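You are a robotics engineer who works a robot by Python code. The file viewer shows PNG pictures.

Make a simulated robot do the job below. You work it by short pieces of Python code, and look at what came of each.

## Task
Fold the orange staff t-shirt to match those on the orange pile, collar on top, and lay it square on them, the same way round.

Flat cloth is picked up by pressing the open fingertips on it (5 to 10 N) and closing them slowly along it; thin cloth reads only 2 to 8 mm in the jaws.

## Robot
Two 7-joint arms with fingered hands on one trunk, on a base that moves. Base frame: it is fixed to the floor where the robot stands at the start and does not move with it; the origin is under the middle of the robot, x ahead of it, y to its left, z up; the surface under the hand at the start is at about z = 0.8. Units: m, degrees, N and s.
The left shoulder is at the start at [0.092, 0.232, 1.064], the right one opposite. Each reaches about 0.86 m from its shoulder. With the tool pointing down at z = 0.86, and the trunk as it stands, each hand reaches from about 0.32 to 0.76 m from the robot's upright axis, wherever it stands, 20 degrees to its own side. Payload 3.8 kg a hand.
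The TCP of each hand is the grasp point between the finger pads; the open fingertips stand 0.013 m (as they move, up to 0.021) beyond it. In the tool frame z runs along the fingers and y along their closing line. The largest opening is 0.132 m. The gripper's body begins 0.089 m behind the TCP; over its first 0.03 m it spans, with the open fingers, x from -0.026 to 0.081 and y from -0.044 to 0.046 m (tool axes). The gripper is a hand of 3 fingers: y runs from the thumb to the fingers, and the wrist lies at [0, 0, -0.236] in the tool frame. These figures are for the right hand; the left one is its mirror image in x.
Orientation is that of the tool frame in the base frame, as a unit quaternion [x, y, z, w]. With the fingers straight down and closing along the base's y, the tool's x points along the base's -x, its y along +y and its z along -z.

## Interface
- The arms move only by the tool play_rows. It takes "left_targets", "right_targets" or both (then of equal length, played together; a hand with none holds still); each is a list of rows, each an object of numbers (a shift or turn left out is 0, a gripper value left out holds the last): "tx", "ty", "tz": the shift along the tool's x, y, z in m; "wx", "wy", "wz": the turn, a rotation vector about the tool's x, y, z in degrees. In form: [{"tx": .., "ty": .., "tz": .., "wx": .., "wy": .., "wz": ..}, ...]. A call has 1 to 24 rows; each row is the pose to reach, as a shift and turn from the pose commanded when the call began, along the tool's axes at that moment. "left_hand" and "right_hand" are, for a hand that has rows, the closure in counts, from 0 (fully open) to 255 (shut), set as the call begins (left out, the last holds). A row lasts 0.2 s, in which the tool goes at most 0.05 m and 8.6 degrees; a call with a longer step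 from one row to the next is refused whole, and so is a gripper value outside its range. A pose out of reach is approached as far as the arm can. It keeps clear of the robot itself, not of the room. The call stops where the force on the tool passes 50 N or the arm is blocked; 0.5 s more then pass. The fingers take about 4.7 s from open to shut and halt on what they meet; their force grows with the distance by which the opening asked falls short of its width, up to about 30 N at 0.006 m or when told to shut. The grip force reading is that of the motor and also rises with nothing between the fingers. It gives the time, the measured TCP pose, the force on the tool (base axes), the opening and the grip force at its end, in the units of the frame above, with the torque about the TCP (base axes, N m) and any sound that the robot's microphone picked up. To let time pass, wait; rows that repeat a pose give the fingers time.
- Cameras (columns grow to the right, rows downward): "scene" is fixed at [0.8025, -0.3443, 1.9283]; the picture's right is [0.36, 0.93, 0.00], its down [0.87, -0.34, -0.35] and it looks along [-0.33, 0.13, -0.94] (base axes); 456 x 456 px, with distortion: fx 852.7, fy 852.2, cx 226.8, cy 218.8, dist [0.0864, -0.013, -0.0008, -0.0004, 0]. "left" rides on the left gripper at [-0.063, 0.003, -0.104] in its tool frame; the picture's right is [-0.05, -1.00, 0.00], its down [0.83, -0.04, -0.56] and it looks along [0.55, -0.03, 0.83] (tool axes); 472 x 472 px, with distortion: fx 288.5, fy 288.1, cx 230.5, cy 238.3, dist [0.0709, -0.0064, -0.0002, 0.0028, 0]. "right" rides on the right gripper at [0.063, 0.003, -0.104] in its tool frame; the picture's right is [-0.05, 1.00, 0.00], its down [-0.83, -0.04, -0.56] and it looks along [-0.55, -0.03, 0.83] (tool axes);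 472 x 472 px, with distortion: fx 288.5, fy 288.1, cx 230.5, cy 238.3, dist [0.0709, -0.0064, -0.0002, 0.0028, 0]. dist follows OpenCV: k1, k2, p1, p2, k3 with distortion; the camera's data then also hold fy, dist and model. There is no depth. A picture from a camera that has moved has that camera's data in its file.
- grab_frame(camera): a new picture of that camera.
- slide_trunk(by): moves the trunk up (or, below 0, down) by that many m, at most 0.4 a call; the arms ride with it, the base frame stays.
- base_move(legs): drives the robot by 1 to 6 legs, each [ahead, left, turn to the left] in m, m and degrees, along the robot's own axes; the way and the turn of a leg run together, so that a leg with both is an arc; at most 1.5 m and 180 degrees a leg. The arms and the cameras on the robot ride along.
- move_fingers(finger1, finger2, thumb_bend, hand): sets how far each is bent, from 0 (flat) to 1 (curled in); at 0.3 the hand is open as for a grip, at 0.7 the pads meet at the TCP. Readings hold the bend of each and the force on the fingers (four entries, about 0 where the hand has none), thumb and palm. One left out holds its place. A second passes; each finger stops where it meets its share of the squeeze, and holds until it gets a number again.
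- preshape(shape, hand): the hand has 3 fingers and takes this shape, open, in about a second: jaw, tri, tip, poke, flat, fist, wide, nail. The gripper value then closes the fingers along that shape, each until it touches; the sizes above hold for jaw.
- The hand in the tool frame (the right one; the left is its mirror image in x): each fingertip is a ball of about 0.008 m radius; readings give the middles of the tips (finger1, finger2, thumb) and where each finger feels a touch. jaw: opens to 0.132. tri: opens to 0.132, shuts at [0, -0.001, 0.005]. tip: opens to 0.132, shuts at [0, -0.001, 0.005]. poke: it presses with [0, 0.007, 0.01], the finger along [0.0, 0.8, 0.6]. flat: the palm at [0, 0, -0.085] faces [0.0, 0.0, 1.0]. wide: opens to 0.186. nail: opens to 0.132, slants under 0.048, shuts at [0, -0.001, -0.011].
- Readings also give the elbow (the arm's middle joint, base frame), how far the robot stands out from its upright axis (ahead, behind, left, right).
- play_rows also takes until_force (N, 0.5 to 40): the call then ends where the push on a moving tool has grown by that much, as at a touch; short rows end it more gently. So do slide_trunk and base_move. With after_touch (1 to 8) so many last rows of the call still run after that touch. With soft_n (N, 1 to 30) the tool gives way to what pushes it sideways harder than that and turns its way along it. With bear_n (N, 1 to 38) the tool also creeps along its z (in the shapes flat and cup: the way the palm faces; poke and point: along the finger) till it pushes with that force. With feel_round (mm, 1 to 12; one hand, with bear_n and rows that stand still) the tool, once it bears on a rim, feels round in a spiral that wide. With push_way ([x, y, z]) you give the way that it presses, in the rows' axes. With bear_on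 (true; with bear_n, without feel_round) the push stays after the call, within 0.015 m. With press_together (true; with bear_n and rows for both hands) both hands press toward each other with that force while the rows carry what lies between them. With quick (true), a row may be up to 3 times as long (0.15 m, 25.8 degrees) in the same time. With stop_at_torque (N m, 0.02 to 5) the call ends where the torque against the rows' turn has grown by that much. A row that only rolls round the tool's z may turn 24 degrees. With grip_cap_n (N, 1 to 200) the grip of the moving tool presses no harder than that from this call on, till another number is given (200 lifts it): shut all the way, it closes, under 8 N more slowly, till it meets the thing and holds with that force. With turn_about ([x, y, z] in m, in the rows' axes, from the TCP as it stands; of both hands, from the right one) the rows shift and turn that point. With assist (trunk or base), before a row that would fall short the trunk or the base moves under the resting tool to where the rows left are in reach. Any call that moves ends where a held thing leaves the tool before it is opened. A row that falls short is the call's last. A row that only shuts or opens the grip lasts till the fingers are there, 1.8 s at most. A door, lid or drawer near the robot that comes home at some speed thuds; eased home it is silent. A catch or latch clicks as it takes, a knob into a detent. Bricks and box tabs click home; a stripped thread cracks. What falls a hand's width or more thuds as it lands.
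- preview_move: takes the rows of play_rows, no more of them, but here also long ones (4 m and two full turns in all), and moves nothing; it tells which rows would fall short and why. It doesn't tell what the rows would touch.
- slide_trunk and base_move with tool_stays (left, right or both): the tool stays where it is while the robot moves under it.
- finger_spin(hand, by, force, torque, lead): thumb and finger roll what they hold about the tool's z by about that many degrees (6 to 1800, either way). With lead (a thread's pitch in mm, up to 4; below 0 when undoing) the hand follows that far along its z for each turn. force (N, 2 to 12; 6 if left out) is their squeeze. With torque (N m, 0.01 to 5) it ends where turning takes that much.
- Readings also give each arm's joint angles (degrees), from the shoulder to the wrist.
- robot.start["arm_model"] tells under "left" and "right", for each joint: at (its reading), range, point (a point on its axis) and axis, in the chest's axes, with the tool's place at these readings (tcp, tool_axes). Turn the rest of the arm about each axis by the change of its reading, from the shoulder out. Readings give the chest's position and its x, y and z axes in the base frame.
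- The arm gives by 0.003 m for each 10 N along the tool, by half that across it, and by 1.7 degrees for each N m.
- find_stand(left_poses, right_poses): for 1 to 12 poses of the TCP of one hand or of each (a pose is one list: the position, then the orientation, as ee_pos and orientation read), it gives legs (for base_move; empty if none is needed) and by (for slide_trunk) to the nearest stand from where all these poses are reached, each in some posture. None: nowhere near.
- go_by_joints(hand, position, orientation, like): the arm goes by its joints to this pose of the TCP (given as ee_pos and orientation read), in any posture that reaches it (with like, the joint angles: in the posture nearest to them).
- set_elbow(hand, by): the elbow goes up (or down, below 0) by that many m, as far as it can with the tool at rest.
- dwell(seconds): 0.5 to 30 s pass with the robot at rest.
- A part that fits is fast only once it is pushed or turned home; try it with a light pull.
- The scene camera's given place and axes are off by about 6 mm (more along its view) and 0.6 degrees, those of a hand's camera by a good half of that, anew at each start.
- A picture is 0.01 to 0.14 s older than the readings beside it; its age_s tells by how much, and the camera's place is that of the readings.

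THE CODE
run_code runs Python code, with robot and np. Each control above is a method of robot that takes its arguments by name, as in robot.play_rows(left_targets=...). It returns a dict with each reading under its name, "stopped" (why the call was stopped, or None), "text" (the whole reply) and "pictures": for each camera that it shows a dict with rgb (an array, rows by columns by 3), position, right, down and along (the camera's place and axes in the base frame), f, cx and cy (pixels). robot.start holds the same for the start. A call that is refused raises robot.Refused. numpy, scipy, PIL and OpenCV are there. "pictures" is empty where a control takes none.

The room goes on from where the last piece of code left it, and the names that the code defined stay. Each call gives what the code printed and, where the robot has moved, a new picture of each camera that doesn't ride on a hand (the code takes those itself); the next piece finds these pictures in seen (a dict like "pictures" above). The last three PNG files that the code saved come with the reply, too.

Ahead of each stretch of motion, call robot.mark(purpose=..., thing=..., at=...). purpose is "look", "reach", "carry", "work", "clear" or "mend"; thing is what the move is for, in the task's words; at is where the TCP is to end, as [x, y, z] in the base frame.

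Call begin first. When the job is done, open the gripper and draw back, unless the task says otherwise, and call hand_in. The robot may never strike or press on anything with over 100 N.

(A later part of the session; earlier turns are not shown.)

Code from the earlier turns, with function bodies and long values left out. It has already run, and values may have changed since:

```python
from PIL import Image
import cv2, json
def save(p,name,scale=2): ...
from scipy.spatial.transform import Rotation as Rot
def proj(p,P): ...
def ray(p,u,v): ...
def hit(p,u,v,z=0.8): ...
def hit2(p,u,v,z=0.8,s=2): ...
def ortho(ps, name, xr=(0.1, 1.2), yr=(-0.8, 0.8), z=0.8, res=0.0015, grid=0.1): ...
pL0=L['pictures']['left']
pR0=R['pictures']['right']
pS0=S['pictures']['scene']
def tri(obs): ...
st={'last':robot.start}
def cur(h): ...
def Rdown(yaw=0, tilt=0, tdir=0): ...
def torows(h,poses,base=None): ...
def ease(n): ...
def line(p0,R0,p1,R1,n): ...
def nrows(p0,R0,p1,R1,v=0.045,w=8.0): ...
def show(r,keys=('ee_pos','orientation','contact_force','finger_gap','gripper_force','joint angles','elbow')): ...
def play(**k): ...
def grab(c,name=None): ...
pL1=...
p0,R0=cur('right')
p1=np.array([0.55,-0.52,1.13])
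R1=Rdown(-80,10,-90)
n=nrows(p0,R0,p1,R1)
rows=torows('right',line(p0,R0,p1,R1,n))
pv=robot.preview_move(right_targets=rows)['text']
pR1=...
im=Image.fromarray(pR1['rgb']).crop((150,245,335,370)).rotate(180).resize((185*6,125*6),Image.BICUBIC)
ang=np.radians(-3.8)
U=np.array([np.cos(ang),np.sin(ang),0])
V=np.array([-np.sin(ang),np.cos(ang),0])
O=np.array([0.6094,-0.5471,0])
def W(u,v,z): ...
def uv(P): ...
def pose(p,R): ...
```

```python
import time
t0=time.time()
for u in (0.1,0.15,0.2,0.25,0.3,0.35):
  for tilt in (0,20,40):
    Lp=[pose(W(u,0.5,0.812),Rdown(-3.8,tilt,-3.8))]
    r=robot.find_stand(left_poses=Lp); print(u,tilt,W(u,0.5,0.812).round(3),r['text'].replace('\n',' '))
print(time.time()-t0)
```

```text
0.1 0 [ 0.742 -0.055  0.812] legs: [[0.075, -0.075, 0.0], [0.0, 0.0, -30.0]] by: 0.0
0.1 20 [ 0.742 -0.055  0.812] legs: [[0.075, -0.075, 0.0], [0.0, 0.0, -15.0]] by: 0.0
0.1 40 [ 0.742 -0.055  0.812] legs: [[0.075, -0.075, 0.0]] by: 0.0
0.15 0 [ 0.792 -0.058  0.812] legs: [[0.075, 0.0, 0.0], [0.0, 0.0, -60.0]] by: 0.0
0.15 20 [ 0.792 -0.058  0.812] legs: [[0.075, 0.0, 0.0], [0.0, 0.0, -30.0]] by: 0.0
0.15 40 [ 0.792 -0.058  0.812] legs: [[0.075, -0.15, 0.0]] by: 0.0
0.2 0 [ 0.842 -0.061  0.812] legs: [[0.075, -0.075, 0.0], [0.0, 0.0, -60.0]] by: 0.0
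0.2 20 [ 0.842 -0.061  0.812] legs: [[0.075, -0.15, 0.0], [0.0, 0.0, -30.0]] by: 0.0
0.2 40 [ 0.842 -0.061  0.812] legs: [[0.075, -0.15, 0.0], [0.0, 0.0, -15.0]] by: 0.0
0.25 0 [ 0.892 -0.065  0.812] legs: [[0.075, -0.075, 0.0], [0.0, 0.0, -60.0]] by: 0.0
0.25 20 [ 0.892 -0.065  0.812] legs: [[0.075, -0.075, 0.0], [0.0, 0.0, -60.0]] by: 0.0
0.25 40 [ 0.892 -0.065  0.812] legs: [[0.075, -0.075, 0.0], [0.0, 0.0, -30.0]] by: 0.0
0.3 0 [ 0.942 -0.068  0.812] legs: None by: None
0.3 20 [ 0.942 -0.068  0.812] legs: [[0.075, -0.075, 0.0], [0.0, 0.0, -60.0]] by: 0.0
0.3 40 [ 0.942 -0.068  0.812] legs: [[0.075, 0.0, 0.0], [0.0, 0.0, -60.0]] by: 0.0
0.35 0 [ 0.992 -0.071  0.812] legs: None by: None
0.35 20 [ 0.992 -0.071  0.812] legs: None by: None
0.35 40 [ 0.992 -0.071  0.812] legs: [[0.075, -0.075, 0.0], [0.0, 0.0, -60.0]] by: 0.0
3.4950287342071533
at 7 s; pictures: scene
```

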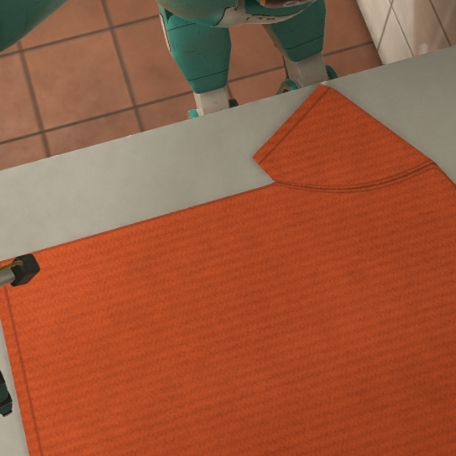

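```python
from scipy.optimize import least_squares
AM=robot.start['arm_model']
def rodr(a,th):
    K=np.array([[0,-a[2],a[1]],[a[2],0,-a[0]],[-a[1],a[0],0]]); return np.eye(3)+np.sin(th)*K+(1-np.cos(th))*K@K
MD={}
for h in('left','right'):
    m=AM[h]; ax=np.array(m['axis']); ax/=np.linalg.norm(ax,axis=1)[:,None]
    MD[h]=dict(at=np.array(m['at']),rng=np.array(m['range']),pt=np.array(m['point']),ax=ax,tcp=np.array(m['tcp']),R=Rot.from_matrix(np.array(m['tool_axes']).T).as_matrix())
def chest(r=None):
    r=r or st['last']; return np.array(r['chest position']),Rot.from_matrix(np.array(r['chest axes']).T).as_matrix()
def fk(h,q,ch=None,pts=False):
    m=MD[h]; c,C=ch if ch is not None else chest(); Rm=np.eye(3); t=np.zeros(3); P=[]
    for i in range(7):
        P.append(c+C@(Rm@m['pt'][i]+t))
        Ri=rodr(m['ax'][i],np.radians(q[i]-m['at'][i])); t=Rm@(m['pt'][i]-Ri@m['pt'][i])+t; Rm=Rm@Ri
    p=c+C@(Rm@m['tcp']+t); Rt=C@Rm@m['R']
    return (p,Rt,np.array(P)) if pts else (p,Rt)
for h in('left','right'):
    p,Rt,P=fk(h,st['last'][h+'_joint angles'],pts=True); print(p.round(4),cur(h)[0],np.degrees((Rot.from_matrix(Rt).inv()*cur(h)[1]).magnitude())); print(P.round(3))
def ik(h,p,R,q0,ch=None,wq=0.002):
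    m=MD[h]; Rm=R.as_matrix(); lo=m['rng'][:,0]+2; hi=m['rng'][:,1]-2; q0=np.clip(q0,lo+.01,hi-.01)
    ch=ch if ch is not None else chest()
    def f(q):
        pp,Rt=fk(h,q,ch); E=Rt@Rm.T
        return np.r_[pp-p,0.2*cv2.Rodrigues(E)[0].ravel(),wq*np.radians(q-q0)]
    s=least_squares(f,q0,bounds=(lo,hi),max_nfev=60,x_scale=50); e=f(s.x)
    return s.x,np.linalg.norm(e[:3]),np.degrees(np.linalg.norm(e[3:6])/0.2)
def chest_at(x,y,hd,ref=None):
    c,C=chest(robot.start); Rz=Rot.from_euler('z',hd,degrees=True).as_matrix(); return np.array([x,y,0])+Rz@c,Rz@C
ch=chest_at(0.08,-0.24,-3.8)
for h,v in(('left',0.5),('right',0.03)):
  for u in(0.15,0.2,0.25,0.3,0.35):
    out=[]
    for tilt in(0,15,30,45):
        q,e,a=ik(h,W(u,v,0.812),Rdown(-3.8+(180 if h=='right' else 0),tilt,-3.8),np.array([120,40,-70,50,-40,60,0.]),ch); out.append((tilt,round(e,3),round(a,1)))
    print(h,u,out)
```

```text
[0.5002 0.1395 1.1702] [0.4999 0.1391 1.17  ] 0.07615616900889495
[[0.064 0.174 1.039]
 [0.09  0.231 1.067]
 [0.157 0.27  1.125]
 [0.323 0.335 1.266]
 [0.391 0.286 1.321]
 [0.5   0.139 1.407]
 [0.5   0.139 1.352]]
[ 0.5496 -0.5207  1.1304] [ 0.5498 -0.5203  1.1301] 0.13594667019566833
[[ 0.064 -0.174  1.039]
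 [ 0.09  -0.232  1.066]
 [ 0.143 -0.298  1.113]
 [ 0.288 -0.434  1.224]
 [ 0.368 -0.468  1.273]
 [ 0.549 -0.479  1.363]
 [ 0.549 -0.489  1.309]]
left 0.15 [(0, np.float64(0.0), np.float64(0.0)), (15, np.float64(0.0), np.float64(0.0)), (30, np.float64(0.0), np.float64(0.0)), (45, np.float64(0.0), np.float64(0.0))]
left 0.2 [(0, np.float64(0.013), np.float64(4.5)), (15, np.float64(0.0), np.float64(0.0)), (30, np.float64(0.0), np.float64(0.0)), (45, np.float64(0.0), np.float64(0.0))]
left 0.25 [(0, np.float64(0.035), np.float64(11.5)), (15, np.float64(0.009), np.float64(2.9)), (30, np.float64(0.0), np.float64(0.0)), (45, np.float64(0.0), np.float64(0.0))]
left 0.3 [(0, np.float64(0.058), np.float64(18.3)), (15, np.float64(0.033), np.float64(9.9)), (30, np.float64(0.008), np.float64(2.1)), (45, np.float64(0.0), np.float64(0.0))]
left 0.35 [(0, np.float64(0.083), np.float64(24.9)), (15, np.float64(0.059), np.float64(16.5)), (30, np.float64(0.036), np.float64(8.8)), (45, np.float64(0.013), np.float64(2.5))]
right 0.15 [(0, np.float64(0.0), np.float64(0.0)), (15, np.float64(0.0), np.float64(0.0)), (30, np.float64(0.0), np.float64(0.0)), (45, np.float64(0.0), np.float64(0.0))]
right 0.2 [(0, np.float64(0.013), np.float64(4.5)), (15, np.float64(0.0), np.float64(0.0)), (30, np.float64(0.0), np.float64(0.0)), (45, np.float64(0.0), np.float64(0.0))]
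right 0.25 [(0, np.float64(0.035), np.float64(11.5)), (15, np.float64(0.009), np.float64(2.9)), (30, np.float64(0.0), np.float64(0.0)), (45, np.float64(0.0), np.float64(0.0))]
right 0.3 [(0, np.float64(0.058), np.float64(18.3)), (15, np.float64(0.033), np.float64(9.9)), (30, np.float64(0.008), np.float64(2.1)), (45, np.float64(0.0), np.float64(0.0))]
right 0.35 [(0, np.float64(0.083), np.float64(24.9)), (15, np.float64(0.059), np.float64(16.5)), (30, np.float64(0.036), np.float64(8.8)), (45, np.float64(0.013), np.float64(2.5))]
at 7 s; pictures: none, as the robot has not moved
```

```python
def track(h,poses,q0,ch,verbose=False):
    q=np.array(q0,float); worst=0; out=[]
    for p,R in poses:
        q,e,a=ik(h,np.array(p),R,q,ch); worst=max(worst,e+a*0.003)
        el=fk(h,q,ch,True)[2][3]
        out.append(q)
        if verbose: print('   ',np.round(uv(p),3),q.round(0),round(e,4),round(a,1),el.round(2))
    return worst,out
def stand(u,v,hd=0): 
    p=W(u,v,0); return chest_at(p[0],p[1],hd-3.8)
qL=st['last']['left_joint angles']; qR=st['last']['right_joint angles']
pathL=[(-0.355,0.528,0.95),(-0.355,0.528,0.815),(-0.515,0.468,0.84),(-0.45,0.468,0.95),(-0.3,0.468,1.0),(-0.15,0.468,0.95),(-0.085,0.468,0.83)]
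pathR=[(-0.215,0.025,0.95),(-0.215,0.025,0.815),(-0.375,-0.035,0.83),(-0.3,-0.035,0.88),(-0.225,-0.035,0.83)]
for su,sv,hd in((-0.78,0.22,0),(-0.80,0.15,0)):
  ch=stand(su,sv,hd)
  for yaw in(-90,90):
    print('stand',su,sv,hd,'yaw',yaw)
    q0=np.array(qL); q0[6]=-140 if yaw<0 else 40
    print(' L',track('left',[(W(*p),Rdown(yaw-3.8)) for p in pathL],q0,ch,True)[0])
    q0=np.array(qR); q0[6]=140 if yaw<0 else -40
    print(' R',track('right',[(W(*p),Rdown(yaw-3.8)) for p in pathR],q0,ch,True)[0])
```

```text
stand -0.78 0.22 0 yaw -90
    [-0.355  0.528  0.95 ] [ 141.   98.  -95.  120.  -68.   92. -131.] 0.0 0.0 [0.09 0.22 1.17]
    [-0.355  0.528  0.815] [ 126.   96. -104.  125.  -83.   72. -127.] 0.0 0.0 [0.11 0.22 1.14]
    [-0.515  0.468  0.84 ] [ 168.   90. -145.  142.  -69.   65. -117.] 0.0342 11.2 [0.1  0.2  1.21]
    [-0.45   0.468  0.95 ] [ 168.   99. -117.  140.  -62.   86. -113.] 0.0 0.0 [0.07 0.22 1.19]
    [-0.3    0.468  1.   ] [ 160.   81. -114.  105.  -59.   88. -132.] 0.0 0.0 [0.14 0.16 1.23]
    [-0.15   0.468  0.95 ] [ 142.   60. -113.   66.  -58.   85. -152.] 0.0 0.0 [0.22 0.07 1.2 ]
    [-0.085  0.468  0.83 ] [ 126.   46. -111.   41.  -58.   79. -163.] 0.0 0.0 [0.27 0.   1.11]
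 L 0.06773160994495607
    [-0.215  0.025  0.95 ] [ 154.   51. -145.   64.  -20.   80.  170.] 0.0377 26.4 [ 0.17 -0.62  1.24]
    [-0.215  0.025  0.815] [ 143.   54. -145.   75.  -18.   57.  170.] 0.0296 24.6 [ 0.19 -0.64  1.19]
    [-0.375 -0.035  0.83 ] [ 149.   84. -145.  104.  -35.   57.  170.] 0.051 34.3 [ 0.08 -0.77  1.19]
    [-0.3   -0.035  0.88 ] [ 153.   72. -145.   88.  -30.   67.  170.] 0.0441 29.7 [ 0.12 -0.72  1.22]
    [-0.225 -0.035  0.83 ] [ 144.   61. -145.   75.  -24.   62.  170.] 0.0312 22.5 [ 0.17 -0.68  1.19]
 R 0.15371404196474184
stand -0.78 0.22 0 yaw 90
    [-0.355  0.528  0.95 ] [141.  98. -95. 120. -68.  92.  49.] 0.0 0.0 [0.09 0.22 1.17]
    [-0.355  0.528  0.815] [ 126.   96. -104.  125.  -83.   72.   53.] 0.0 0.0 [0.11 0.22 1.14]
    [-0.515  0.468  0.84 ] [ 168.   90. -145.  142.  -69.   65.   63.] 0.0342 11.2 [0.1  0.2  1.21]
    [-0.45   0.468  0.95 ] [ 168.   99. -117.  140.  -62.   86.   67.] 0.0 0.0 [0.07 0.22 1.19]
    [-0.3    0.468  1.   ] [ 160.   81. -114.  105.  -59.   88.   48.] 0.0 0.0 [0.14 0.16 1.23]
    [-0.15   0.468  0.95 ] [ 142.   60. -113.   66.  -58.   85.   28.] 0.0 0.0 [0.22 0.07 1.2 ]
    [-0.085  0.468  0.83 ] [ 126.   46. -111.   41.  -58.   79.   17.] 0.0 0.0 [0.27 0.   1.11]
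 L 0.06767583559195724
    [-0.215  0.025  0.95 ] [ 142.   66. -102.   87.  -64.   85.   46.] 0.0 0.0 [ 0.16 -0.69  1.2 ]
    [-0.215  0.025  0.815] [ 130.   64. -107.   92.  -72.   70.   50.] 0.0 0.0 [ 0.18 -0.69  1.14]
    [-0.375 -0.035  0.83 ] [ 134.   90. -108.  131.  -81.   71.   64.] 0.0 0.0 [ 0.07 -0.79  1.16]
    [-0.3   -0.035  0.88 ] [ 137.   84. -104.  113.  -73.   78.   53.] 0.0 0.0 [ 0.1  -0.77  1.17]
    [-0.225 -0.035  0.83 ] [ 129.   73. -105.   95.  -73.   73.   44.] 0.0 0.0 [ 0.15 -0.73  1.15]
 R 7.633622904567584e-05
stand -0.8 0.15 0 yaw -90
    [-0.355  0.528  0.95 ] [ 140.  103.  -98.  111.  -71.   94. -145.] 0.0 0.0 [0.04 0.17 1.16]
    [-0.355  0.528  0.815] [ 126.  101. -107.  116.  -81.   72. -143.] 0.0 0.0 [0.06 0.17 1.14]
    [-0.515  0.468  0.84 ] [ 168.  119. -140.  142.  -81.   86. -128.] 0.0178 6.0 [-0.02  0.2   1.1 ]
    [-0.45   0.468  0.95 ] [ 168.  110. -119.  133.  -67.   95. -127.] 0.0 0.0 [0.01 0.18 1.15]
    [-0.3    0.468  1.   ] [ 159.   86. -116.   98.  -62.   91. -144.] 0.0 0.0 [0.1  0.11 1.22]
    [-0.15   0.468  0.95 ] [ 139.   62. -113.   55.  -59.   88. -164.] 0.0 0.0 [0.2  0.01 1.18]
    [-0.085  0.468  0.83 ] [ 113.   48.  -76.   32.  -88.   89. -170.] 0.006 2.2 [ 0.24 -0.04  1.06]
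 L 0.035765534361613366
    [-0.215  0.025  0.95 ] [ 152.   42. -145.   58.  -13.   79.  170.] 0.035 28.6 [ 0.17 -0.64  1.23]
    [-0.215  0.025  0.815] [ 142.   45. -145.   71.  -11.   55.  170.] 0.0261 26.6 [ 0.19 -0.66  1.18]
    [-0.375 -0.035  0.83 ] [ 149.   70. -145.  103.  -24.   49.  170.] 0.046 35.7 [ 0.11 -0.78  1.2 ]
    [-0.3   -0.035  0.88 ] [ 153.   61. -145.   87.  -21.   62.  170.] 0.0399 31.6 [ 0.13 -0.74  1.23]
    [-0.225 -0.035  0.83 ] [ 143.   51. -145.   72.  -17.   60.  170.] 0.0295 24.8 [ 0.17 -0.7   1.19]
 R 0.1532344505587103
stand -0.8 0.15 0 yaw 90
    [-0.355  0.528  0.95 ] [140. 103. -98. 111. -71.  94.  35.] 0.0 0.0 [0.04 0.17 1.16]
    [-0.355  0.528  0.815] [ 126.  101. -107.  116.  -81.   72.   37.] 0.0 0.0 [0.06 0.17 1.14]
    [-0.515  0.468  0.84 ] [ 168.  119. -140.  142.  -82.   86.   52.] 0.0178 6.0 [-0.02  0.2   1.1 ]
    [-0.45   0.468  0.95 ] [ 168.  110. -119.  133.  -67.   95.   53.] 0.0 0.0 [0.01 0.18 1.15]
    [-0.3    0.468  1.   ] [ 159.   86. -116.   98.  -62.   91.   36.] 0.0 0.0 [0.1  0.11 1.22]
    [-0.15   0.468  0.95 ] [ 139.   62. -113.   55.  -59.   88.   16.] 0.0 0.0 [0.2  0.01 1.18]
    [-0.085  0.468  0.83 ] [ 119.   39. -109.   12.  -56.   87.   -3.] 0.0016 0.5 [ 0.25 -0.09  1.06]
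 L 0.035706385095507776
    [-0.215  0.025  0.95 ] [ 141.   54. -100.   78.  -63.   86.   49.] 0.0 0.0 [ 0.17 -0.7   1.19]
    [-0.215  0.025  0.815] [ 130.   52. -104.   83.  -71.   72.   53.] 0.0 0.0 [ 0.19 -0.71  1.14]
    [-0.375 -0.035  0.83 ] [ 135.   76. -106.  126.  -79.   69.   73.] 0.0 0.0 [ 0.11 -0.81  1.17]
    [-0.3   -0.035  0.88 ] [ 137.   72. -103.  108.  -71.   76.   60.] 0.0 0.0 [ 0.12 -0.79  1.18]
    [-0.225 -0.035  0.83 ] [ 129.   62. -103.   89.  -72.   73.   49.] 0.0 0.0 [ 0.16 -0.75  1.14]
 R 7.472784937162157e-05
at 7 s; pictures: none, as the robot has not moved
```

```python
pathL=[(-0.355,0.528,0.95),(-0.355,0.528,0.815),(-0.515,0.528,0.835),(-0.45,0.528,0.95),(-0.3,0.528,1.0),(-0.15,0.528,0.95),(-0.085,0.528,0.83)]
pathR=[(-0.215,0.025,0.95),(-0.215,0.025,0.815),(-0.375,0.025,0.83),(-0.3,0.025,0.88),(-0.225,0.025,0.83)]
for su,sv,hd in((-0.78,0.13,0),(-0.76,0.10,0),(-0.76,0.13,-10),(-0.74,0.13,-15)):
    ch=stand(su,sv,hd); yaw=90
    print('stand',su,sv,hd,'yaw',yaw)
    q0=np.array(qL); q0[6]=40
    print(' L',track('left',[(W(*p),Rdown(yaw-3.8)) for p in pathL],q0,ch,True)[0])
    q0=np.array(qR); q0[6]=40
    print(' R',track('right',[(W(*p),Rdown(yaw-3.8)) for p in pathR],q0,ch,True)[0])
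```

```text
stand -0.78 0.13 0 yaw 90
    [-0.355  0.528  0.95 ] [141. 108. -98. 113. -72.  95.  33.] 0.0 0.0 [0.04 0.16 1.15]
    [-0.355  0.528  0.815] [ 127.  106. -109.  118.  -82.   73.   35.] 0.0 0.0 [0.05 0.16 1.14]
    [-0.515  0.528  0.835] [ 165.  145. -129.  142.  -91.  104.   34.] 0.0064 2.2 [-0.11  0.17  1.  ]
    [-0.45   0.528  0.95 ] [ 168.  125. -115.  130.  -73.  107.   39.] 0.0 0.0 [-0.03  0.18  1.09]
    [-0.3    0.528  1.   ] [ 159.   97. -115.   97.  -68.   97.   27.] 0.0 0.0 [0.08 0.13 1.19]
    [-0.15   0.528  0.95 ] [ 138.   70. -112.   56.  -62.   89.    9.] 0.0 0.0 [0.2  0.03 1.18]
    [-0.085  0.528  0.83 ] [ 118.   48. -108.   16.  -58.   87.   -8.] 0.0003 0.1 [ 0.26 -0.06  1.07]
 L 0.012962683040734588
    [-0.215  0.025  0.95 ] [136.  54. -91.  83. -68.  89.  56.] 0.0 0.0 [ 0.19 -0.73  1.18]
    [-0.215  0.025  0.815] [125.  52. -95.  88. -77.  76.  60.] 0.0 0.0 [ 0.21 -0.73  1.12]
    [-0.375  0.025  0.83 ] [130.  63. -95. 126. -81.  73.  87.] 0.0 0.0 [ 0.18 -0.78  1.15]
    [-0.3    0.025  0.88 ] [132.  61. -92. 108. -74.  80.  73.] 0.0 0.0 [ 0.18 -0.77  1.16]
    [-0.225  0.025  0.83 ] [126.  54. -94.  91. -77.  77.  61.] 0.0 0.0 [ 0.21 -0.74  1.12]
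 R 3.872079472491937e-05
stand -0.76 0.1 0 yaw 90
    [-0.355  0.528  0.95 ] [141. 114. -99. 114. -73.  97.  29.] 0.0 0.0 [0.03 0.14 1.14]
    [-0.355  0.528  0.815] [ 129.  112. -111.  119.  -83.   74.   30.] 0.0 0.0 [0.04 0.14 1.13]
    [-0.515  0.528  0.835] [ 136.  145. -110.  142.  -86.   89.   24.] 0.0047 1.6 [-0.14  0.14  1.08]
    [-0.45   0.528  0.95 ] [145. 130. -94. 130. -71. 105.  31.] 0.0 0.0 [-0.06  0.15  1.1 ]
    [-0.3    0.528  1.   ] [142. 103. -95.  98. -71. 103.  25.] 0.0 0.0 [0.08 0.11 1.16]
    [-0.15   0.528  0.95 ] [130.  77. -97.  60. -72.  94.  10.] 0.0 0.0 [0.2  0.03 1.16]
    [-0.085  0.528  0.83 ] [116.  59. -96.  32. -70.  85.  -3.] 0.0001 0.0 [ 0.26 -0.04  1.08]
 L 0.009433818611996641
    [-0.215  0.025  0.95 ] [138.  52. -90.  86. -67.  89.  61.] 0.0 0.0 [ 0.21 -0.74  1.18]
    [-0.215  0.025  0.815] [126.  50. -95.  91. -77.  75.  65.] 0.0 0.0 [ 0.23 -0.75  1.12]
    [-0.375  0.025  0.83 ] [131.  58. -95. 127. -81.  72.  94.] 0.0 0.0 [ 0.21 -0.78  1.15]
    [-0.3    0.025  0.88 ] [133.  58. -91. 110. -73.  79.  78.] 0.0 0.0 [ 0.21 -0.78  1.16]
    [-0.225  0.025  0.83 ] [127.  51. -94.  93. -77.  77.  67.] 0.0 0.0 [ 0.23 -0.75  1.13]
 R 3.8115138335320395e-05
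stand -0.76 0.13 -10 yaw 90
    [-0.355  0.528  0.95 ] [144. 129. -97. 122. -74. 104.  34.] 0.0 0.0 [0.05 0.15 1.1 ]
    [-0.355  0.528  0.815] [ 136.  130. -117.  127.  -87.   80.   33.] 0.0 0.0 [0.04 0.16 1.1 ]
    [-0.515  0.528  0.835] [ 97. 145. -90. 142. -75.  73.  25.] 0.0289 9.7 [-0.05  0.13  1.18]
    [-0.45   0.528  0.95 ] [137. 145. -84. 136. -67. 107.  33.] 0.0002 0.1 [-0.05  0.16  1.09]
    [-0.3    0.528  1.   ] [135. 118. -85. 107. -71. 107.  31.] 0.0 0.0 [0.1  0.14 1.14]
    [-0.15   0.528  0.95 ] [126.  95. -89.  75. -75.  96.  18.] 0.0 0.0 [0.21 0.07 1.15]
    [-0.085  0.528  0.83 ] [112.  81. -91.  58. -73.  82.  10.] 0.0 0.0 [0.27 0.03 1.1 ]
 L 0.057952292801899105
    [-0.215  0.025  0.95 ] [137.  40. -88.  75. -68.  90.  53.] 0.0 0.0 [ 0.18 -0.71  1.17]
    [-0.215  0.025  0.815] [126.  38. -93.  80. -77.  78.  56.] 0.0 0.0 [ 0.2  -0.72  1.11]
    [-0.375  0.025  0.83 ] [130.  51. -92. 120. -80.  74.  85.] 0.0 0.0 [ 0.16 -0.78  1.14]
    [-0.3    0.025  0.88 ] [132.  48. -89. 102. -74.  81.  70.] 0.0 0.0 [ 0.17 -0.76  1.16]
    [-0.225  0.025  0.83 ] [127.  40. -91.  83. -77.  79.  58.] 0.0 0.0 [ 0.19 -0.73  1.12]
 R 4.069864239472598e-05
stand -0.74 0.13 -15 yaw 90
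    [-0.355  0.528  0.95 ] [146. 141. -93. 127. -75. 111.  33.] 0.0 0.0 [0.05 0.15 1.07]
    [-0.355  0.528  0.815] [ 140.  145. -117.  132.  -91.   88.   30.] 0.0 0.0 [0.03 0.15 1.06]
    [-0.515  0.528  0.835] [ 85. 145. -90. 142. -75.  68.  27.] 0.051 16.7 [0.03 0.1  1.21]
    [-0.45   0.528  0.95 ] [132. 145. -80. 137. -65. 113.  38.] 0.0301 7.8 [0.02 0.14 1.1 ]
    [-0.3    0.528  1.   ] [132. 129. -80. 113. -70. 110.  31.] 0.0 0.0 [0.1  0.13 1.13]
    [-0.15   0.528  0.95 ] [124. 107. -87.  85. -76.  97.  20.] 0.0 0.0 [0.21 0.08 1.14]
    [-0.085  0.528  0.83 ] [110.  94. -93.  71. -73.  79.  14.] 0.0 0.0 [0.27 0.05 1.11]
 L 0.10102349469881267
    [-0.215  0.025  0.95 ] [138.  35. -86.  74. -68.  90.  53.] 0.0 0.0 [ 0.18 -0.71  1.17]
    [-0.215  0.025  0.815] [127.  33. -92.  79. -77.  78.  56.] 0.0 0.0 [ 0.2  -0.72  1.11]
    [-0.375  0.025  0.83 ] [131.  45. -91. 119. -80.  74.  85.] 0.0 0.0 [ 0.16 -0.78  1.14]
    [-0.3    0.025  0.88 ] [133.  43. -88. 102. -73.  81.  70.] 0.0 0.0 [ 0.17 -0.76  1.16]
    [-0.225  0.025  0.83 ] [128.  35. -90.  82. -77.  79.  58.] 0.0 0.0 [ 0.19 -0.73  1.12]
 R 4.096865057061114e-05
at 7 s; pictures: none, as the robot has not moved
```

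```python
pathL=[(-0.355,0.528,0.95,0),(-0.355,0.528,0.815,0),(-0.515,0.528,0.835,-12),(-0.45,0.528,0.95,-8),(-0.3,0.528,1.0,0),(-0.15,0.528,0.95,0),(-0.085,0.528,0.83,8),(-0.06,0.528,0.83,12)]
for su,sv,hd in((-0.80,0.2,0),(-0.81,0.24,0)):
    ch=stand(su,sv,hd); yaw=90
    print('stand',su,sv,hd,W(su,sv,0))
    q0=np.array(qL); q0[6]=40
    print(' L',track('left',[(W(*p[:3]),Rdown(yaw-3.8,p[3],-3.8)) for p in pathL],q0,ch,True)[0])
    q0=np.array(qR); q0[6]=40
    print(' R',track('right',[(W(*p),Rdown(yaw-3.8)) for p in pathR],q0,ch,True)[0])
```

```text
stand -0.8 0.2 0 [-0.17558639 -0.29452059  0.        ]
    [-0.355  0.528  0.95 ] [140.  98. -96. 114. -69.  92.  44.] 0.0 0.0 [0.07 0.2  1.17]
    [-0.355  0.528  0.815] [ 126.   96. -104.  120.  -82.   72.   47.] 0.0 0.0 [0.09 0.21 1.14]
    [-0.515  0.528  0.835] [ 130.  113. -105.  142.  -75.   84.   52.] 0.0001 0.0 [-0.    0.24  1.13]
    [-0.45   0.528  0.95 ] [142. 107. -95. 127. -62.  99.  50.] 0.0 0.0 [0.03 0.23 1.15]
    [-0.3    0.528  1.   ] [142.  89. -94.  98. -68.  98.  38.] 0.0 0.0 [0.11 0.17 1.18]
    [-0.15   0.528  0.95 ] [131.  64. -96.  54. -70.  94.  18.] 0.0 0.0 [0.21 0.07 1.16]
    [-0.085  0.528  0.83 ] [119.  56. -96.  45. -73.  75.  13.] 0.0 0.0 [0.23 0.05 1.09]
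    [-0.06   0.528  0.83 ] [118.  53. -95.  39. -74.  72.  11.] 0.0 0.0 [0.24 0.03 1.08]
 L 0.00014668983209874308
    [-0.215  0.025  0.95 ] [135.  61. -92.  81. -69.  90.  47.] 0.0 0.0 [ 0.16 -0.69  1.17]
    [-0.215  0.025  0.815] [123.  60. -96.  86. -76.  76.  50.] 0.0 0.0 [ 0.18 -0.7   1.12]
    [-0.375  0.025  0.83 ] [127.  75. -96. 126. -81.  74.  75.] 0.0 0.0 [ 0.12 -0.76  1.14]
    [-0.3    0.025  0.88 ] [130.  71. -93. 108. -74.  81.  62.] 0.0 0.0 [ 0.13 -0.74  1.16]
    [-0.225  0.025  0.83 ] [124.  61. -95.  89. -76.  78.  52.] 0.0 0.0 [ 0.17 -0.7   1.12]
 R 3.884930275187482e-05
stand -0.81 0.24 0 [-0.18291345 -0.25394579  0.        ]
    [-0.355  0.528  0.95 ] [139.  92. -95. 114. -68.  90.  50.] 0.0 0.0 [0.09 0.23 1.17]
    [-0.355  0.528  0.815] [ 125.   89. -102.  119.  -82.   72.   53.] 0.0 0.0 [0.11 0.23 1.14]
    [-0.515  0.528  0.835] [ 144.  103. -119.  142.  -74.   79.   60.] 0.0003 0.1 [0.04 0.26 1.15]
    [-0.45   0.528  0.95 ] [ 156.   99. -110.  127.  -60.   93.   55.] 0.0 0.0 [0.05 0.25 1.18]
    [-0.3    0.528  1.   ] [ 152.   83. -108.   97.  -63.   92.   40.] 0.0 0.0 [0.11 0.19 1.21]
    [-0.15   0.528  0.95 ] [ 136.   58. -106.   52.  -62.   90.   19.] 0.0 0.0 [0.21 0.08 1.17]
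    [-0.085  0.528  0.83 ] [ 123.   50. -106.   42.  -64.   73.   14.] 0.0 0.0 [0.24 0.05 1.1 ]
    [-0.06   0.528  0.83 ] [ 122.   47. -105.   35.  -65.   70.   11.] 0.0 0.0 [0.24 0.04 1.09]
 L 0.0005340469427257292
    [-0.215  0.025  0.95 ] [134.  64. -93.  78. -69.  91.  41.] 0.0 0.0 [ 0.14 -0.67  1.17]
    [-0.215  0.025  0.815] [122.  63. -97.  84. -76.  76.  44.] 0.0 0.0 [ 0.16 -0.67  1.12]
    [-0.375  0.025  0.83 ] [126.  81. -97. 124. -81.  75.  68.] 0.0 0.0 [ 0.08 -0.74  1.14]
    [-0.3    0.025  0.88 ] [129.  75. -94. 106. -74.  82.  56.] 0.0 0.0 [ 0.11 -0.72  1.15]
    [-0.225  0.025  0.83 ] [123.  65. -95.  87. -76.  78.  46.] 0.0 0.0 [ 0.15 -0.68  1.12]
 R 3.9112189675364785e-05
at 7 s; pictures: none, as the robot has not moved
```

```python
def drive_to(x,y,hd,**k):
    bx,by,bh=st['last']['robot x, y, heading']; dh=hd-bh
    a=np.radians(bh+dh/2); d=np.array([x-bx,y-by])
    l=np.array([np.cos(a)*d[0]+np.sin(a)*d[1],-np.sin(a)*d[0]+np.cos(a)*d[1]])
    if abs(dh)>0.5: l*=np.radians(dh/2)/np.sin(np.radians(dh/2))
    r=robot.base_move(legs=[[float(l[0]),float(l[1]),float(dh)]],**k); st['last']=r; show(r); return r
b=W(-0.81,0.22,0)
robot.mark(purpose='reach',thing='orange staff t-shirt',at=W(-0.355,0.528,0.815).tolist())
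r=drive_to(b[0],b[1],-3.8); print(r['text'])
pL2=grab('left','left.png'); pR2=grab('right','right.png')
```

```text
t 10.4 stopped None
  left ee_pos=[0.3258, -0.1634, 1.1696] orientation=[0.812, 0.584, 0.0, -0.001] contact_force=[0.2, 0.2, 0.0] finger_gap=0.132 gripper_force=0.0 joint angles=[155.6, 57.1, -84.2, 70.6, -57.9, 115.1, -141.7] elbow=[0.1611, 0.0421, 1.2659]
  right ee_pos=[0.3347, -0.8252, 1.13] orientation=[0.663, 0.744, -0.068, 0.055] contact_force=[0.2, 0.7, 0.1] finger_gap=0.132 gripper_force=0.0 joint angles=[151.5, 76.5, -101.1, 42.5, -86.6, 115.1, 161.6] elbow=[0.0781, -0.7241, 1.2241]
  base [-0.1826, -0.2726, -3.6] chest [-0.1354, -0.2751, 1.0484] trunk [-0.349, 0.132]
t: 10.4
left_ee_pos: [0.3258, -0.1634, 1.1696]
left_orientation: [0.812, 0.584, 0.0, -0.001]
left_contact_force: [0.2, 0.2, 0.0]
left_wrist_torque: [-0.04, 0.01, 0.0]
left_finger_gap: 0.132
left_gripper_force: 0.0
left_shape: jaw
left_bend: [0.3, 0.3, 0.3]
left_finger forces: [0.1, 0.1, 0.0, 0.0, 0.1, 0.1]
left_fingertips: [[-0.0124, 0.0746, 0.0049], [0.0117, 0.0746, 0.0047], [-0.0001, -0.0756, 0.0037]]
left_joint angles: [155.6, 57.1, -84.2, 70.6, -57.9, 115.1, -141.7]
left_elbow: [0.1611, 0.0421, 1.2659]
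right_ee_pos: [0.3347, -0.8252, 1.13]
right_orientation: [0.663, 0.744, -0.068, 0.055]
right_contact_force: [0.2, 0.7, 0.1]
right_wrist_torque: [-0.1, 0.04, -0.02]
right_finger_gap: 0.132
right_gripper_force: 0.0
right_shape: jaw
right_bend: [0.3, 0.3, 0.3]
right_finger forces: [0.0, 0.0, 0.1, 0.0, 0.1, 0.0]
right_fingertips: [[0.0123, 0.0739, 0.0053], [-0.0118, 0.0733, 0.0044], [0.0002, -0.0753, 0.0052]]
right_joint angles: [151.5, 76.5, -101.1, 42.5, -86.6, 115.1, 161.6]
right_elbow: [0.0781, -0.7241, 1.2241]
trunk travel left (down, up): [-0.349, 0.132]
robot x, y, heading: [-0.1826, -0.2726, -3.6]
stands out: [0.63, 0.28, 0.4, 0.55]
chest position: [-0.1354, -0.2751, 1.0484]
chest axes: [[0.8718, -0.0538, -0.4869], [0.0613, 0.9981, -0.0006], [0.4861, -0.0294, 0.8734]]
at 10 s; pictures: scene, left.png, right.png
```

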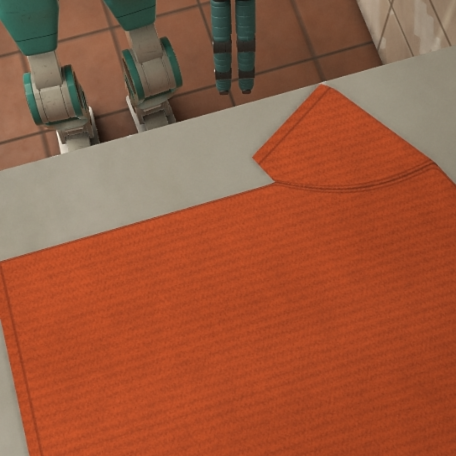

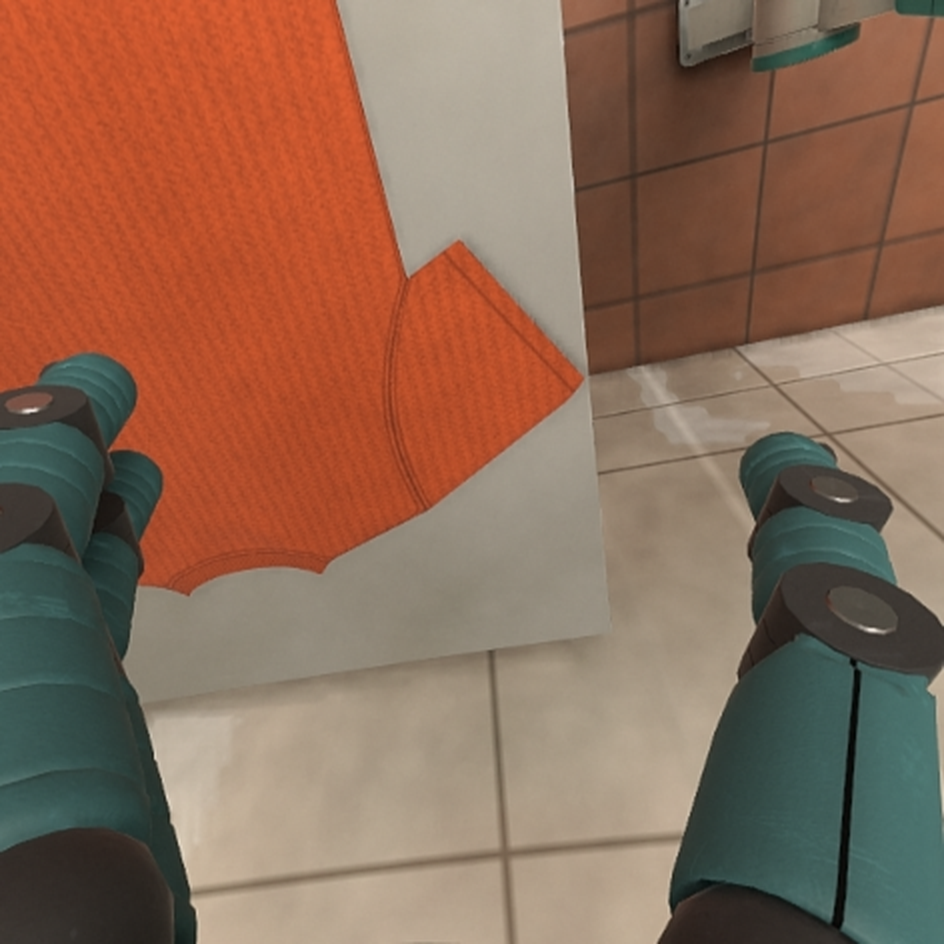

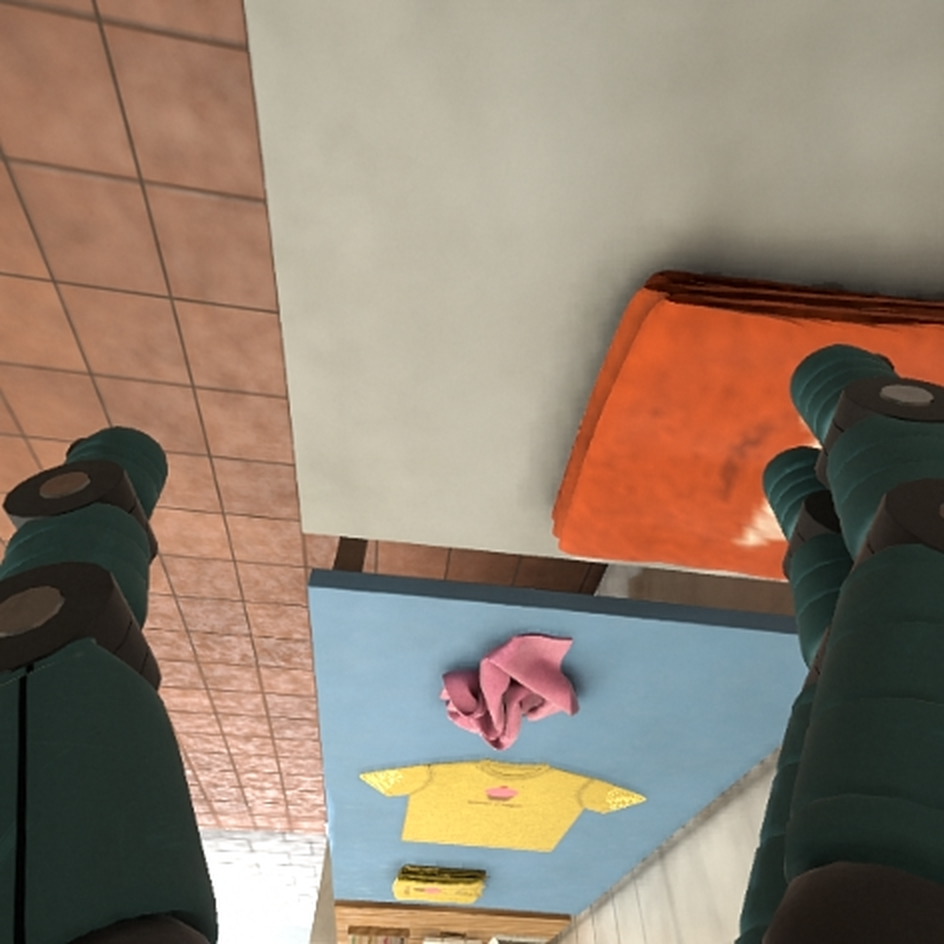

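```python
print('sleeve top corner',uv(hit2(pL2,584,380)),uv(hit2(pL0,441,453)),uv(hit(seen['scene'],325,84)),uv(tri([(pL2,584,380),(pL0,441,453)])))
print('sleeve low',uv(hit2(pL2,460,240)),'armpit',uv(hit2(pL2,408,278)),'shoulder',uv(hit2(pL2,428,511)),'collar',uv(hit2(pL2,323,574)),uv(hit2(pL2,189,596)))
print(uv(tri([(pL2,323,574),(pL1,372,244)])),uv(tri([(pL2,189,596),(pL1,178,271)])))
print('table edge',uv(hit2(pL2,560,10)),uv(hit2(pL2,610,632)),uv(hit2(pR2,246,10)),uv(hit2(pR2,302,533)))
ims=[]
for z in(0.84,0.85):
    a=ortho([pR1],'t.png',xr=(0.40,0.85),yr=(-1.3,-0.88),z=z,res=0.001,grid=0.05); b_=ortho([pR2],'t.png',xr=(0.40,0.85),yr=(-1.3,-0.88),z=z,res=0.001,grid=0.05)
    ims.append(np.hstack([a,b_,cv2.addWeighted(a,.5,b_,.5,0)]))
Image.fromarray(np.vstack(ims)).save('o.png')
import os; os.remove('t.png')
```

```text
sleeve top corner [-0.3841  0.5324  0.8   ] [-0.4004  0.5301  0.8   ] [-0.3858  0.5474  0.8   ] [-0.3853  0.5278  0.8175]
sleeve low [-0.3007  0.3969  0.8   ] armpit [-0.2545  0.4159  0.8   ] shoulder [-0.2154  0.6452  0.8   ] collar [-0.0815  0.7062  0.8   ] [0.0751 0.7063 0.8   ]
[-0.0822  0.7041  0.8022] [0.0716 0.7029 0.804 ]
table edge [-0.388   0.2811  0.8   ] [-0.3848  0.8634  0.8   ] [-0.3855 -0.2764  0.8   ] [-0.3856 -0.7282  0.8   ]
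at 10 s; pictures: o.png
```

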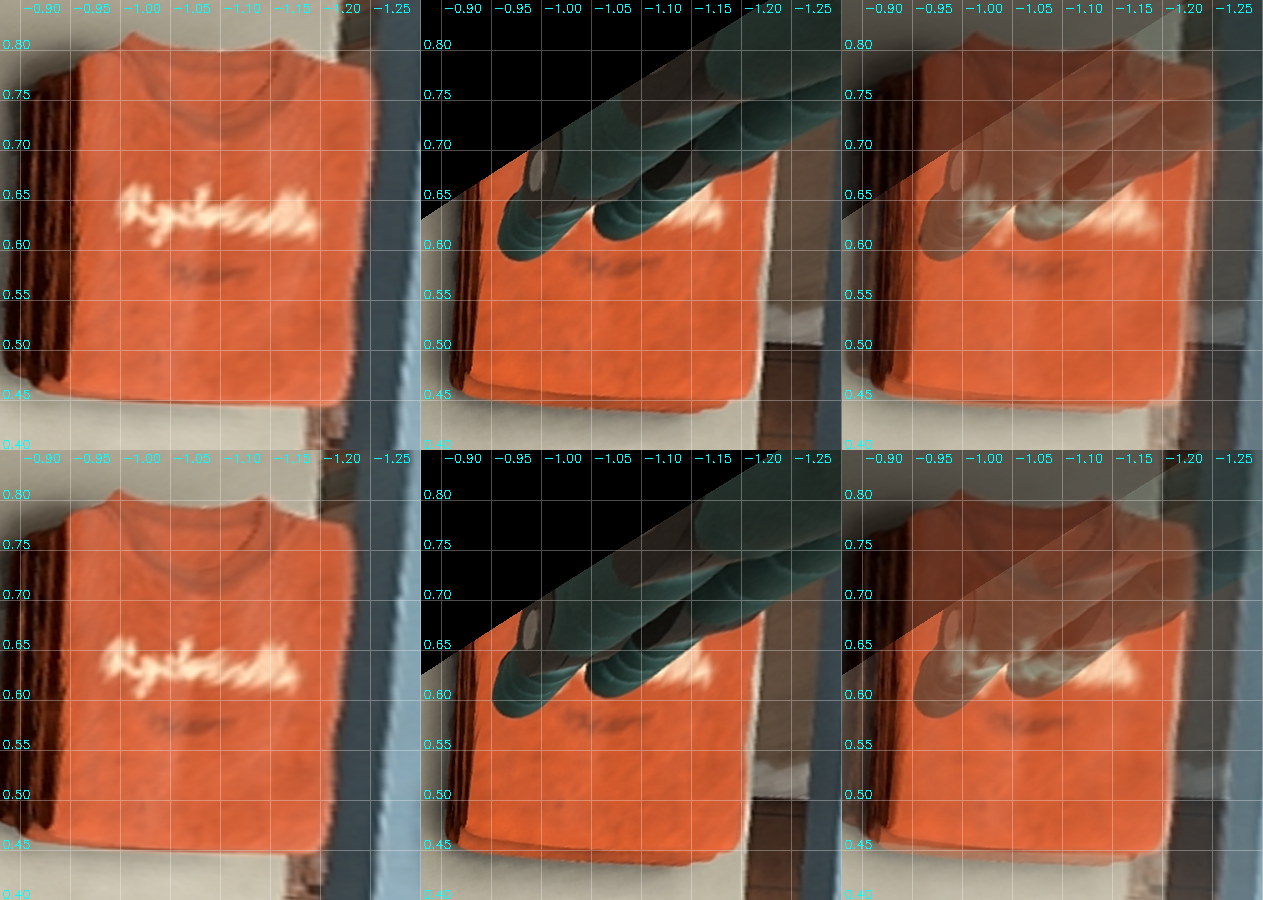

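```python
def Rh(yaw,tilt=0,tdir=0): return Rdown(yaw-3.8,tilt,tdir-3.8)   # in the table's axes
def path_yaw(h,p1,y0,y1,n,t0=0,td0=0,t1=0,td1=0):
    p0,R0=cur(h); s=np.clip(ease(n),0,1); k=np.arange(1,n+1)/n; out=[]
    E=R0*Rh(y0,t0,td0).inv()
    for a,b in zip(s,k):
        Rk=Rot.from_rotvec(E.as_rotvec()*(1-b))*Rot.from_rotvec((Rh(0,t0,td0)*Rh(0).inv()).as_rotvec()*(1-b)+(Rh(0,t1,td1)*Rh(0).inv()).as_rotvec()*b)*Rh(y0+(y1-y0)*b)
        out.append((p0+(p1-p0)*a,Rk))
    return out
gL=W(-0.334,0.522,0.855); gR=W(-0.221,0.03,0.855)
rl=torows('left',path_yaw('left',gL,-105,90,24)); rr=torows('right',path_yaw('right',gR,-80,90,24,10,-90))
pv=robot.preview_move(left_targets=rl,right_targets=rr)['text']; print(pv)
if pv.startswith('every'):
    robot.mark(purpose='reach',thing='orange staff t-shirt',at=gL.tolist())
    r=play(left_targets=rl,right_targets=rr,left_hand=168,right_hand=185)
    print(r['left_fingertips'],r['right_fingertips'])
    pL3=grab('left','left.png'); pR3=grab('right','right.png')
```

```text
left hand would fall short: row 23, 24 (row 23: joint 7 at its end (1 is at the shoulder); short by 0.002 m and 145.0 degrees; another posture of the arm reaches the last pose; with assist the robot looks for a place from which the rows are in reach)
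left fingertips at the last pose, as now bent (base frame): [[0.237, 0.011, 0.85], [0.236, -0.012, 0.85], [0.385, -0.01, 0.851]]
right fingertips at the last pose, as now bent (base frame): [[0.316, -0.51, 0.85], [0.318, -0.486, 0.85], [0.466, -0.508, 0.851]]
at 10 s; pictures: scene
```

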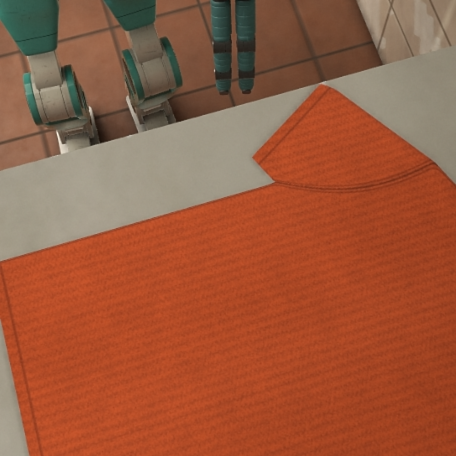

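```python
def torows(h,poses,base=None):
    p0,R0=base if base is not None else cur(h); rows=[]; wp=np.zeros(3)
    for p,R in poses:
        t=R0.inv().apply(np.array(p)-p0); w=(R0.inv()*R).as_rotvec(degrees=True); a=np.linalg.norm(w)
        if a>90:
            w2=w*(a-360)/a
            if np.linalg.norm(w2-wp)<np.linalg.norm(w-wp): w=w2
        wp=w
        rows.append(dict(tx=float(t[0]),ty=float(t[1]),tz=float(t[2]),wx=float(w[0]),wy=float(w[1]),wz=float(w[2])))
    return rows
rl=torows('left',path_yaw('left',gL,-105,90,24)); rr=torows('right',path_yaw('right',gR,-80,90,24,10,-90))
pv=robot.preview_move(left_targets=rl,right_targets=rr)['text']; print(pv)
if pv.startswith('every'):
    robot.mark(purpose='reach',thing='orange staff t-shirt',at=gL.tolist())
    r=play(left_targets=rl,right_targets=rr,left_hand=168,right_hand=185)
    print(r['left_fingertips'],r['right_fingertips'])
    pL3=grab('left','left.png'); pR3=grab('right','right.png')
```

```text
every row is in reach
left fingertips at the last pose, as now bent (base frame): [[0.237, 0.011, 0.85], [0.236, -0.012, 0.85], [0.385, -0.01, 0.851]]
right fingertips at the last pose, as now bent (base frame): [[0.316, -0.51, 0.85], [0.318, -0.486, 0.85], [0.466, -0.508, 0.851]]
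t 15.7 stopped None
  left ee_pos=[0.3102, -0.0057, 0.855] orientation=[-0.685, 0.728, -0.001, -0.001] contact_force=[0.0, 0.0, 0.0] finger_gap=0.0453 gripper_force=0.1 joint angles=[144.6, 87.4, -119.9, 113.4, -73.2, 70.9, 46.2] elbow=[0.1051, 0.1938, 1.18]
  right ee_pos=[0.3906, -0.5033, 0.8555] orientation=[-0.685, 0.729, -0.001, 0.001] contact_force=[-0.2, 0.1, 0.0] finger_gap=0.0366 gripper_force=0.1 joint angles=[123.4, 63.0, -90.4, 85.7, -76.5, 82.4, 48.0] elbow=[0.1589, -0.6899, 1.1239]
  base [-0.1828, -0.2729, -3.6] chest [-0.136, -0.2762, 1.0485] trunk [-0.349, 0.132]
[[-0.0113, 0.0306, 0.0046], [0.0125, 0.0296, 0.005], [0.0001, -0.0317, 0.0048]] [[0.0116, 0.0263, 0.0047], [-0.012, 0.0258, 0.0053], [-0.0008, -0.0271, 0.004]]
at 16 s; pictures: scene, left.png, right.png
```

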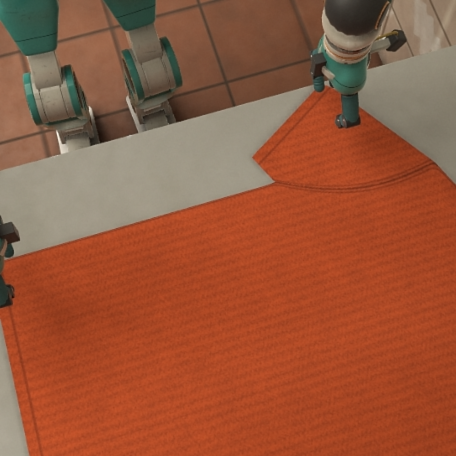

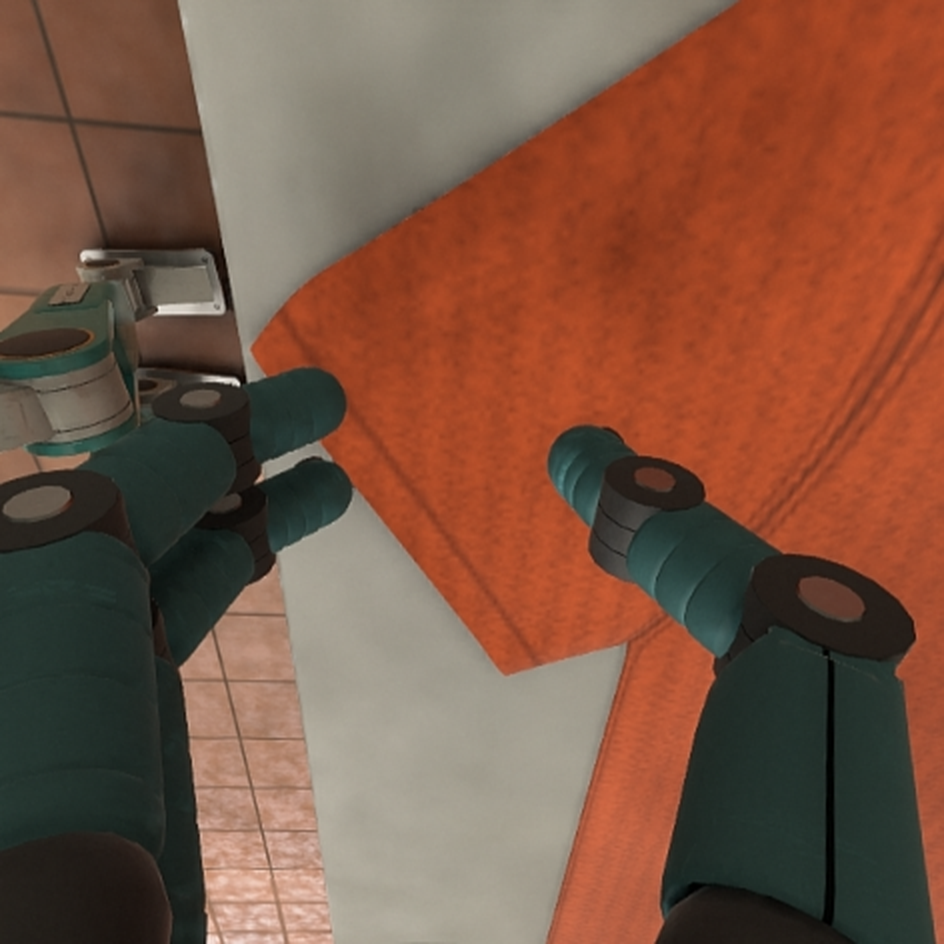

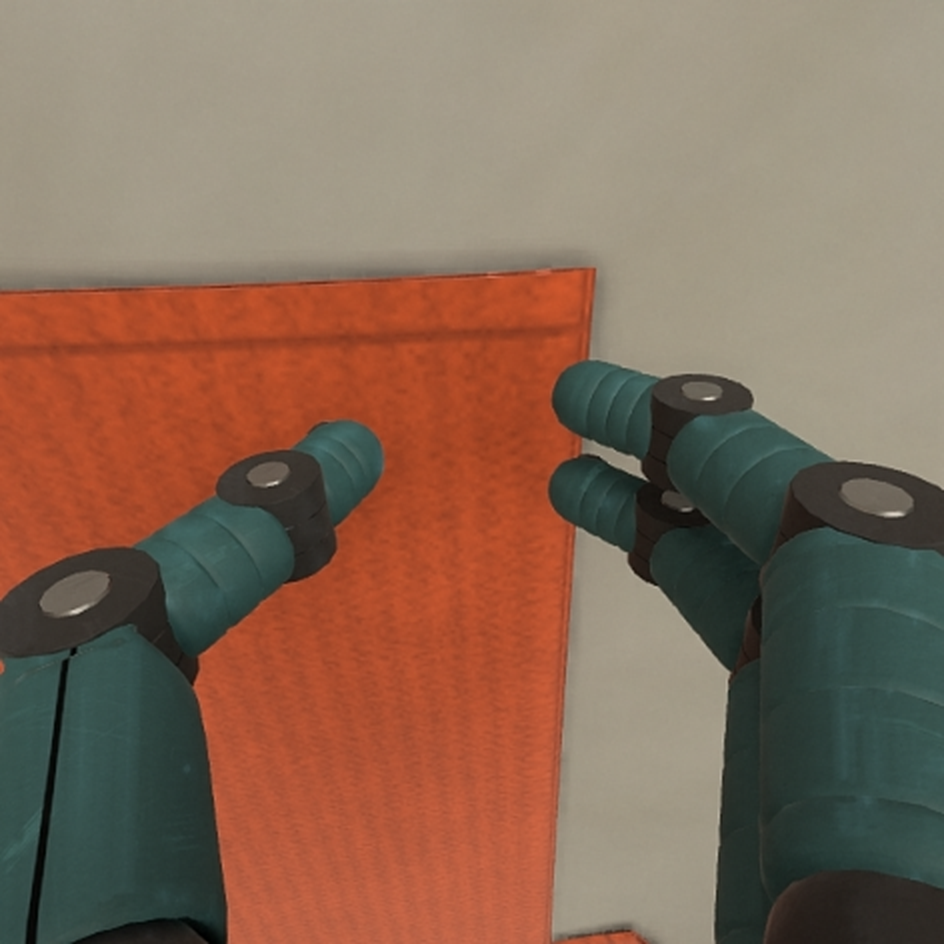

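```python
def tips(h):
    p,R=cur(h); return p+R.apply(np.array(st['last'][h+'_fingertips']))
print('sleeve corner',uv(hit2(pL3,251,347)),uv(hit2(pL3,300,288)),'low',uv(hit2(pL3,505,675)),'table',uv(hit2(pL3,230,290)))
print('L tips',[uv(t) for t in tips('left')])
print('hem corner',uv(hit2(pR3,595,268)),uv(hit2(pR3,556,900)),uv(hit2(pR3,10,292)))
print('R tips',[uv(t) for t in tips('right')])
for p,h in((pL3,'left'),(pR3,'right')): print(h,(proj(p,tips(h))*2+.5).round(0))
```

```text
sleeve corner [-0.3947  0.5191  0.8   ] [-0.3791  0.5366  0.8   ] low [-0.308   0.3776  0.8   ] table [-0.3977  0.5348  0.8   ]
L tips [array([-0.3651,  0.5315,  0.8504]), array([-0.364 ,  0.5077,  0.85  ]), array([-0.3027,  0.5204,  0.8502])]
hem corner [-0.2568  0.0072  0.8   ] [-0.26    0.3835  0.8   ] [-0.1018  0.0072  0.8   ]
R tips [array([-0.2475,  0.0175,  0.8507]), array([-0.2471,  0.0411,  0.8501]), array([-0.1941,  0.0301,  0.8516])]
left [[316. 390.]
 [330. 485.]
 [608. 451.]]
right [[591. 388.]
 [580. 483.]
 [340. 454.]]
at 16 s; pictures: none, as the robot has not moved
```

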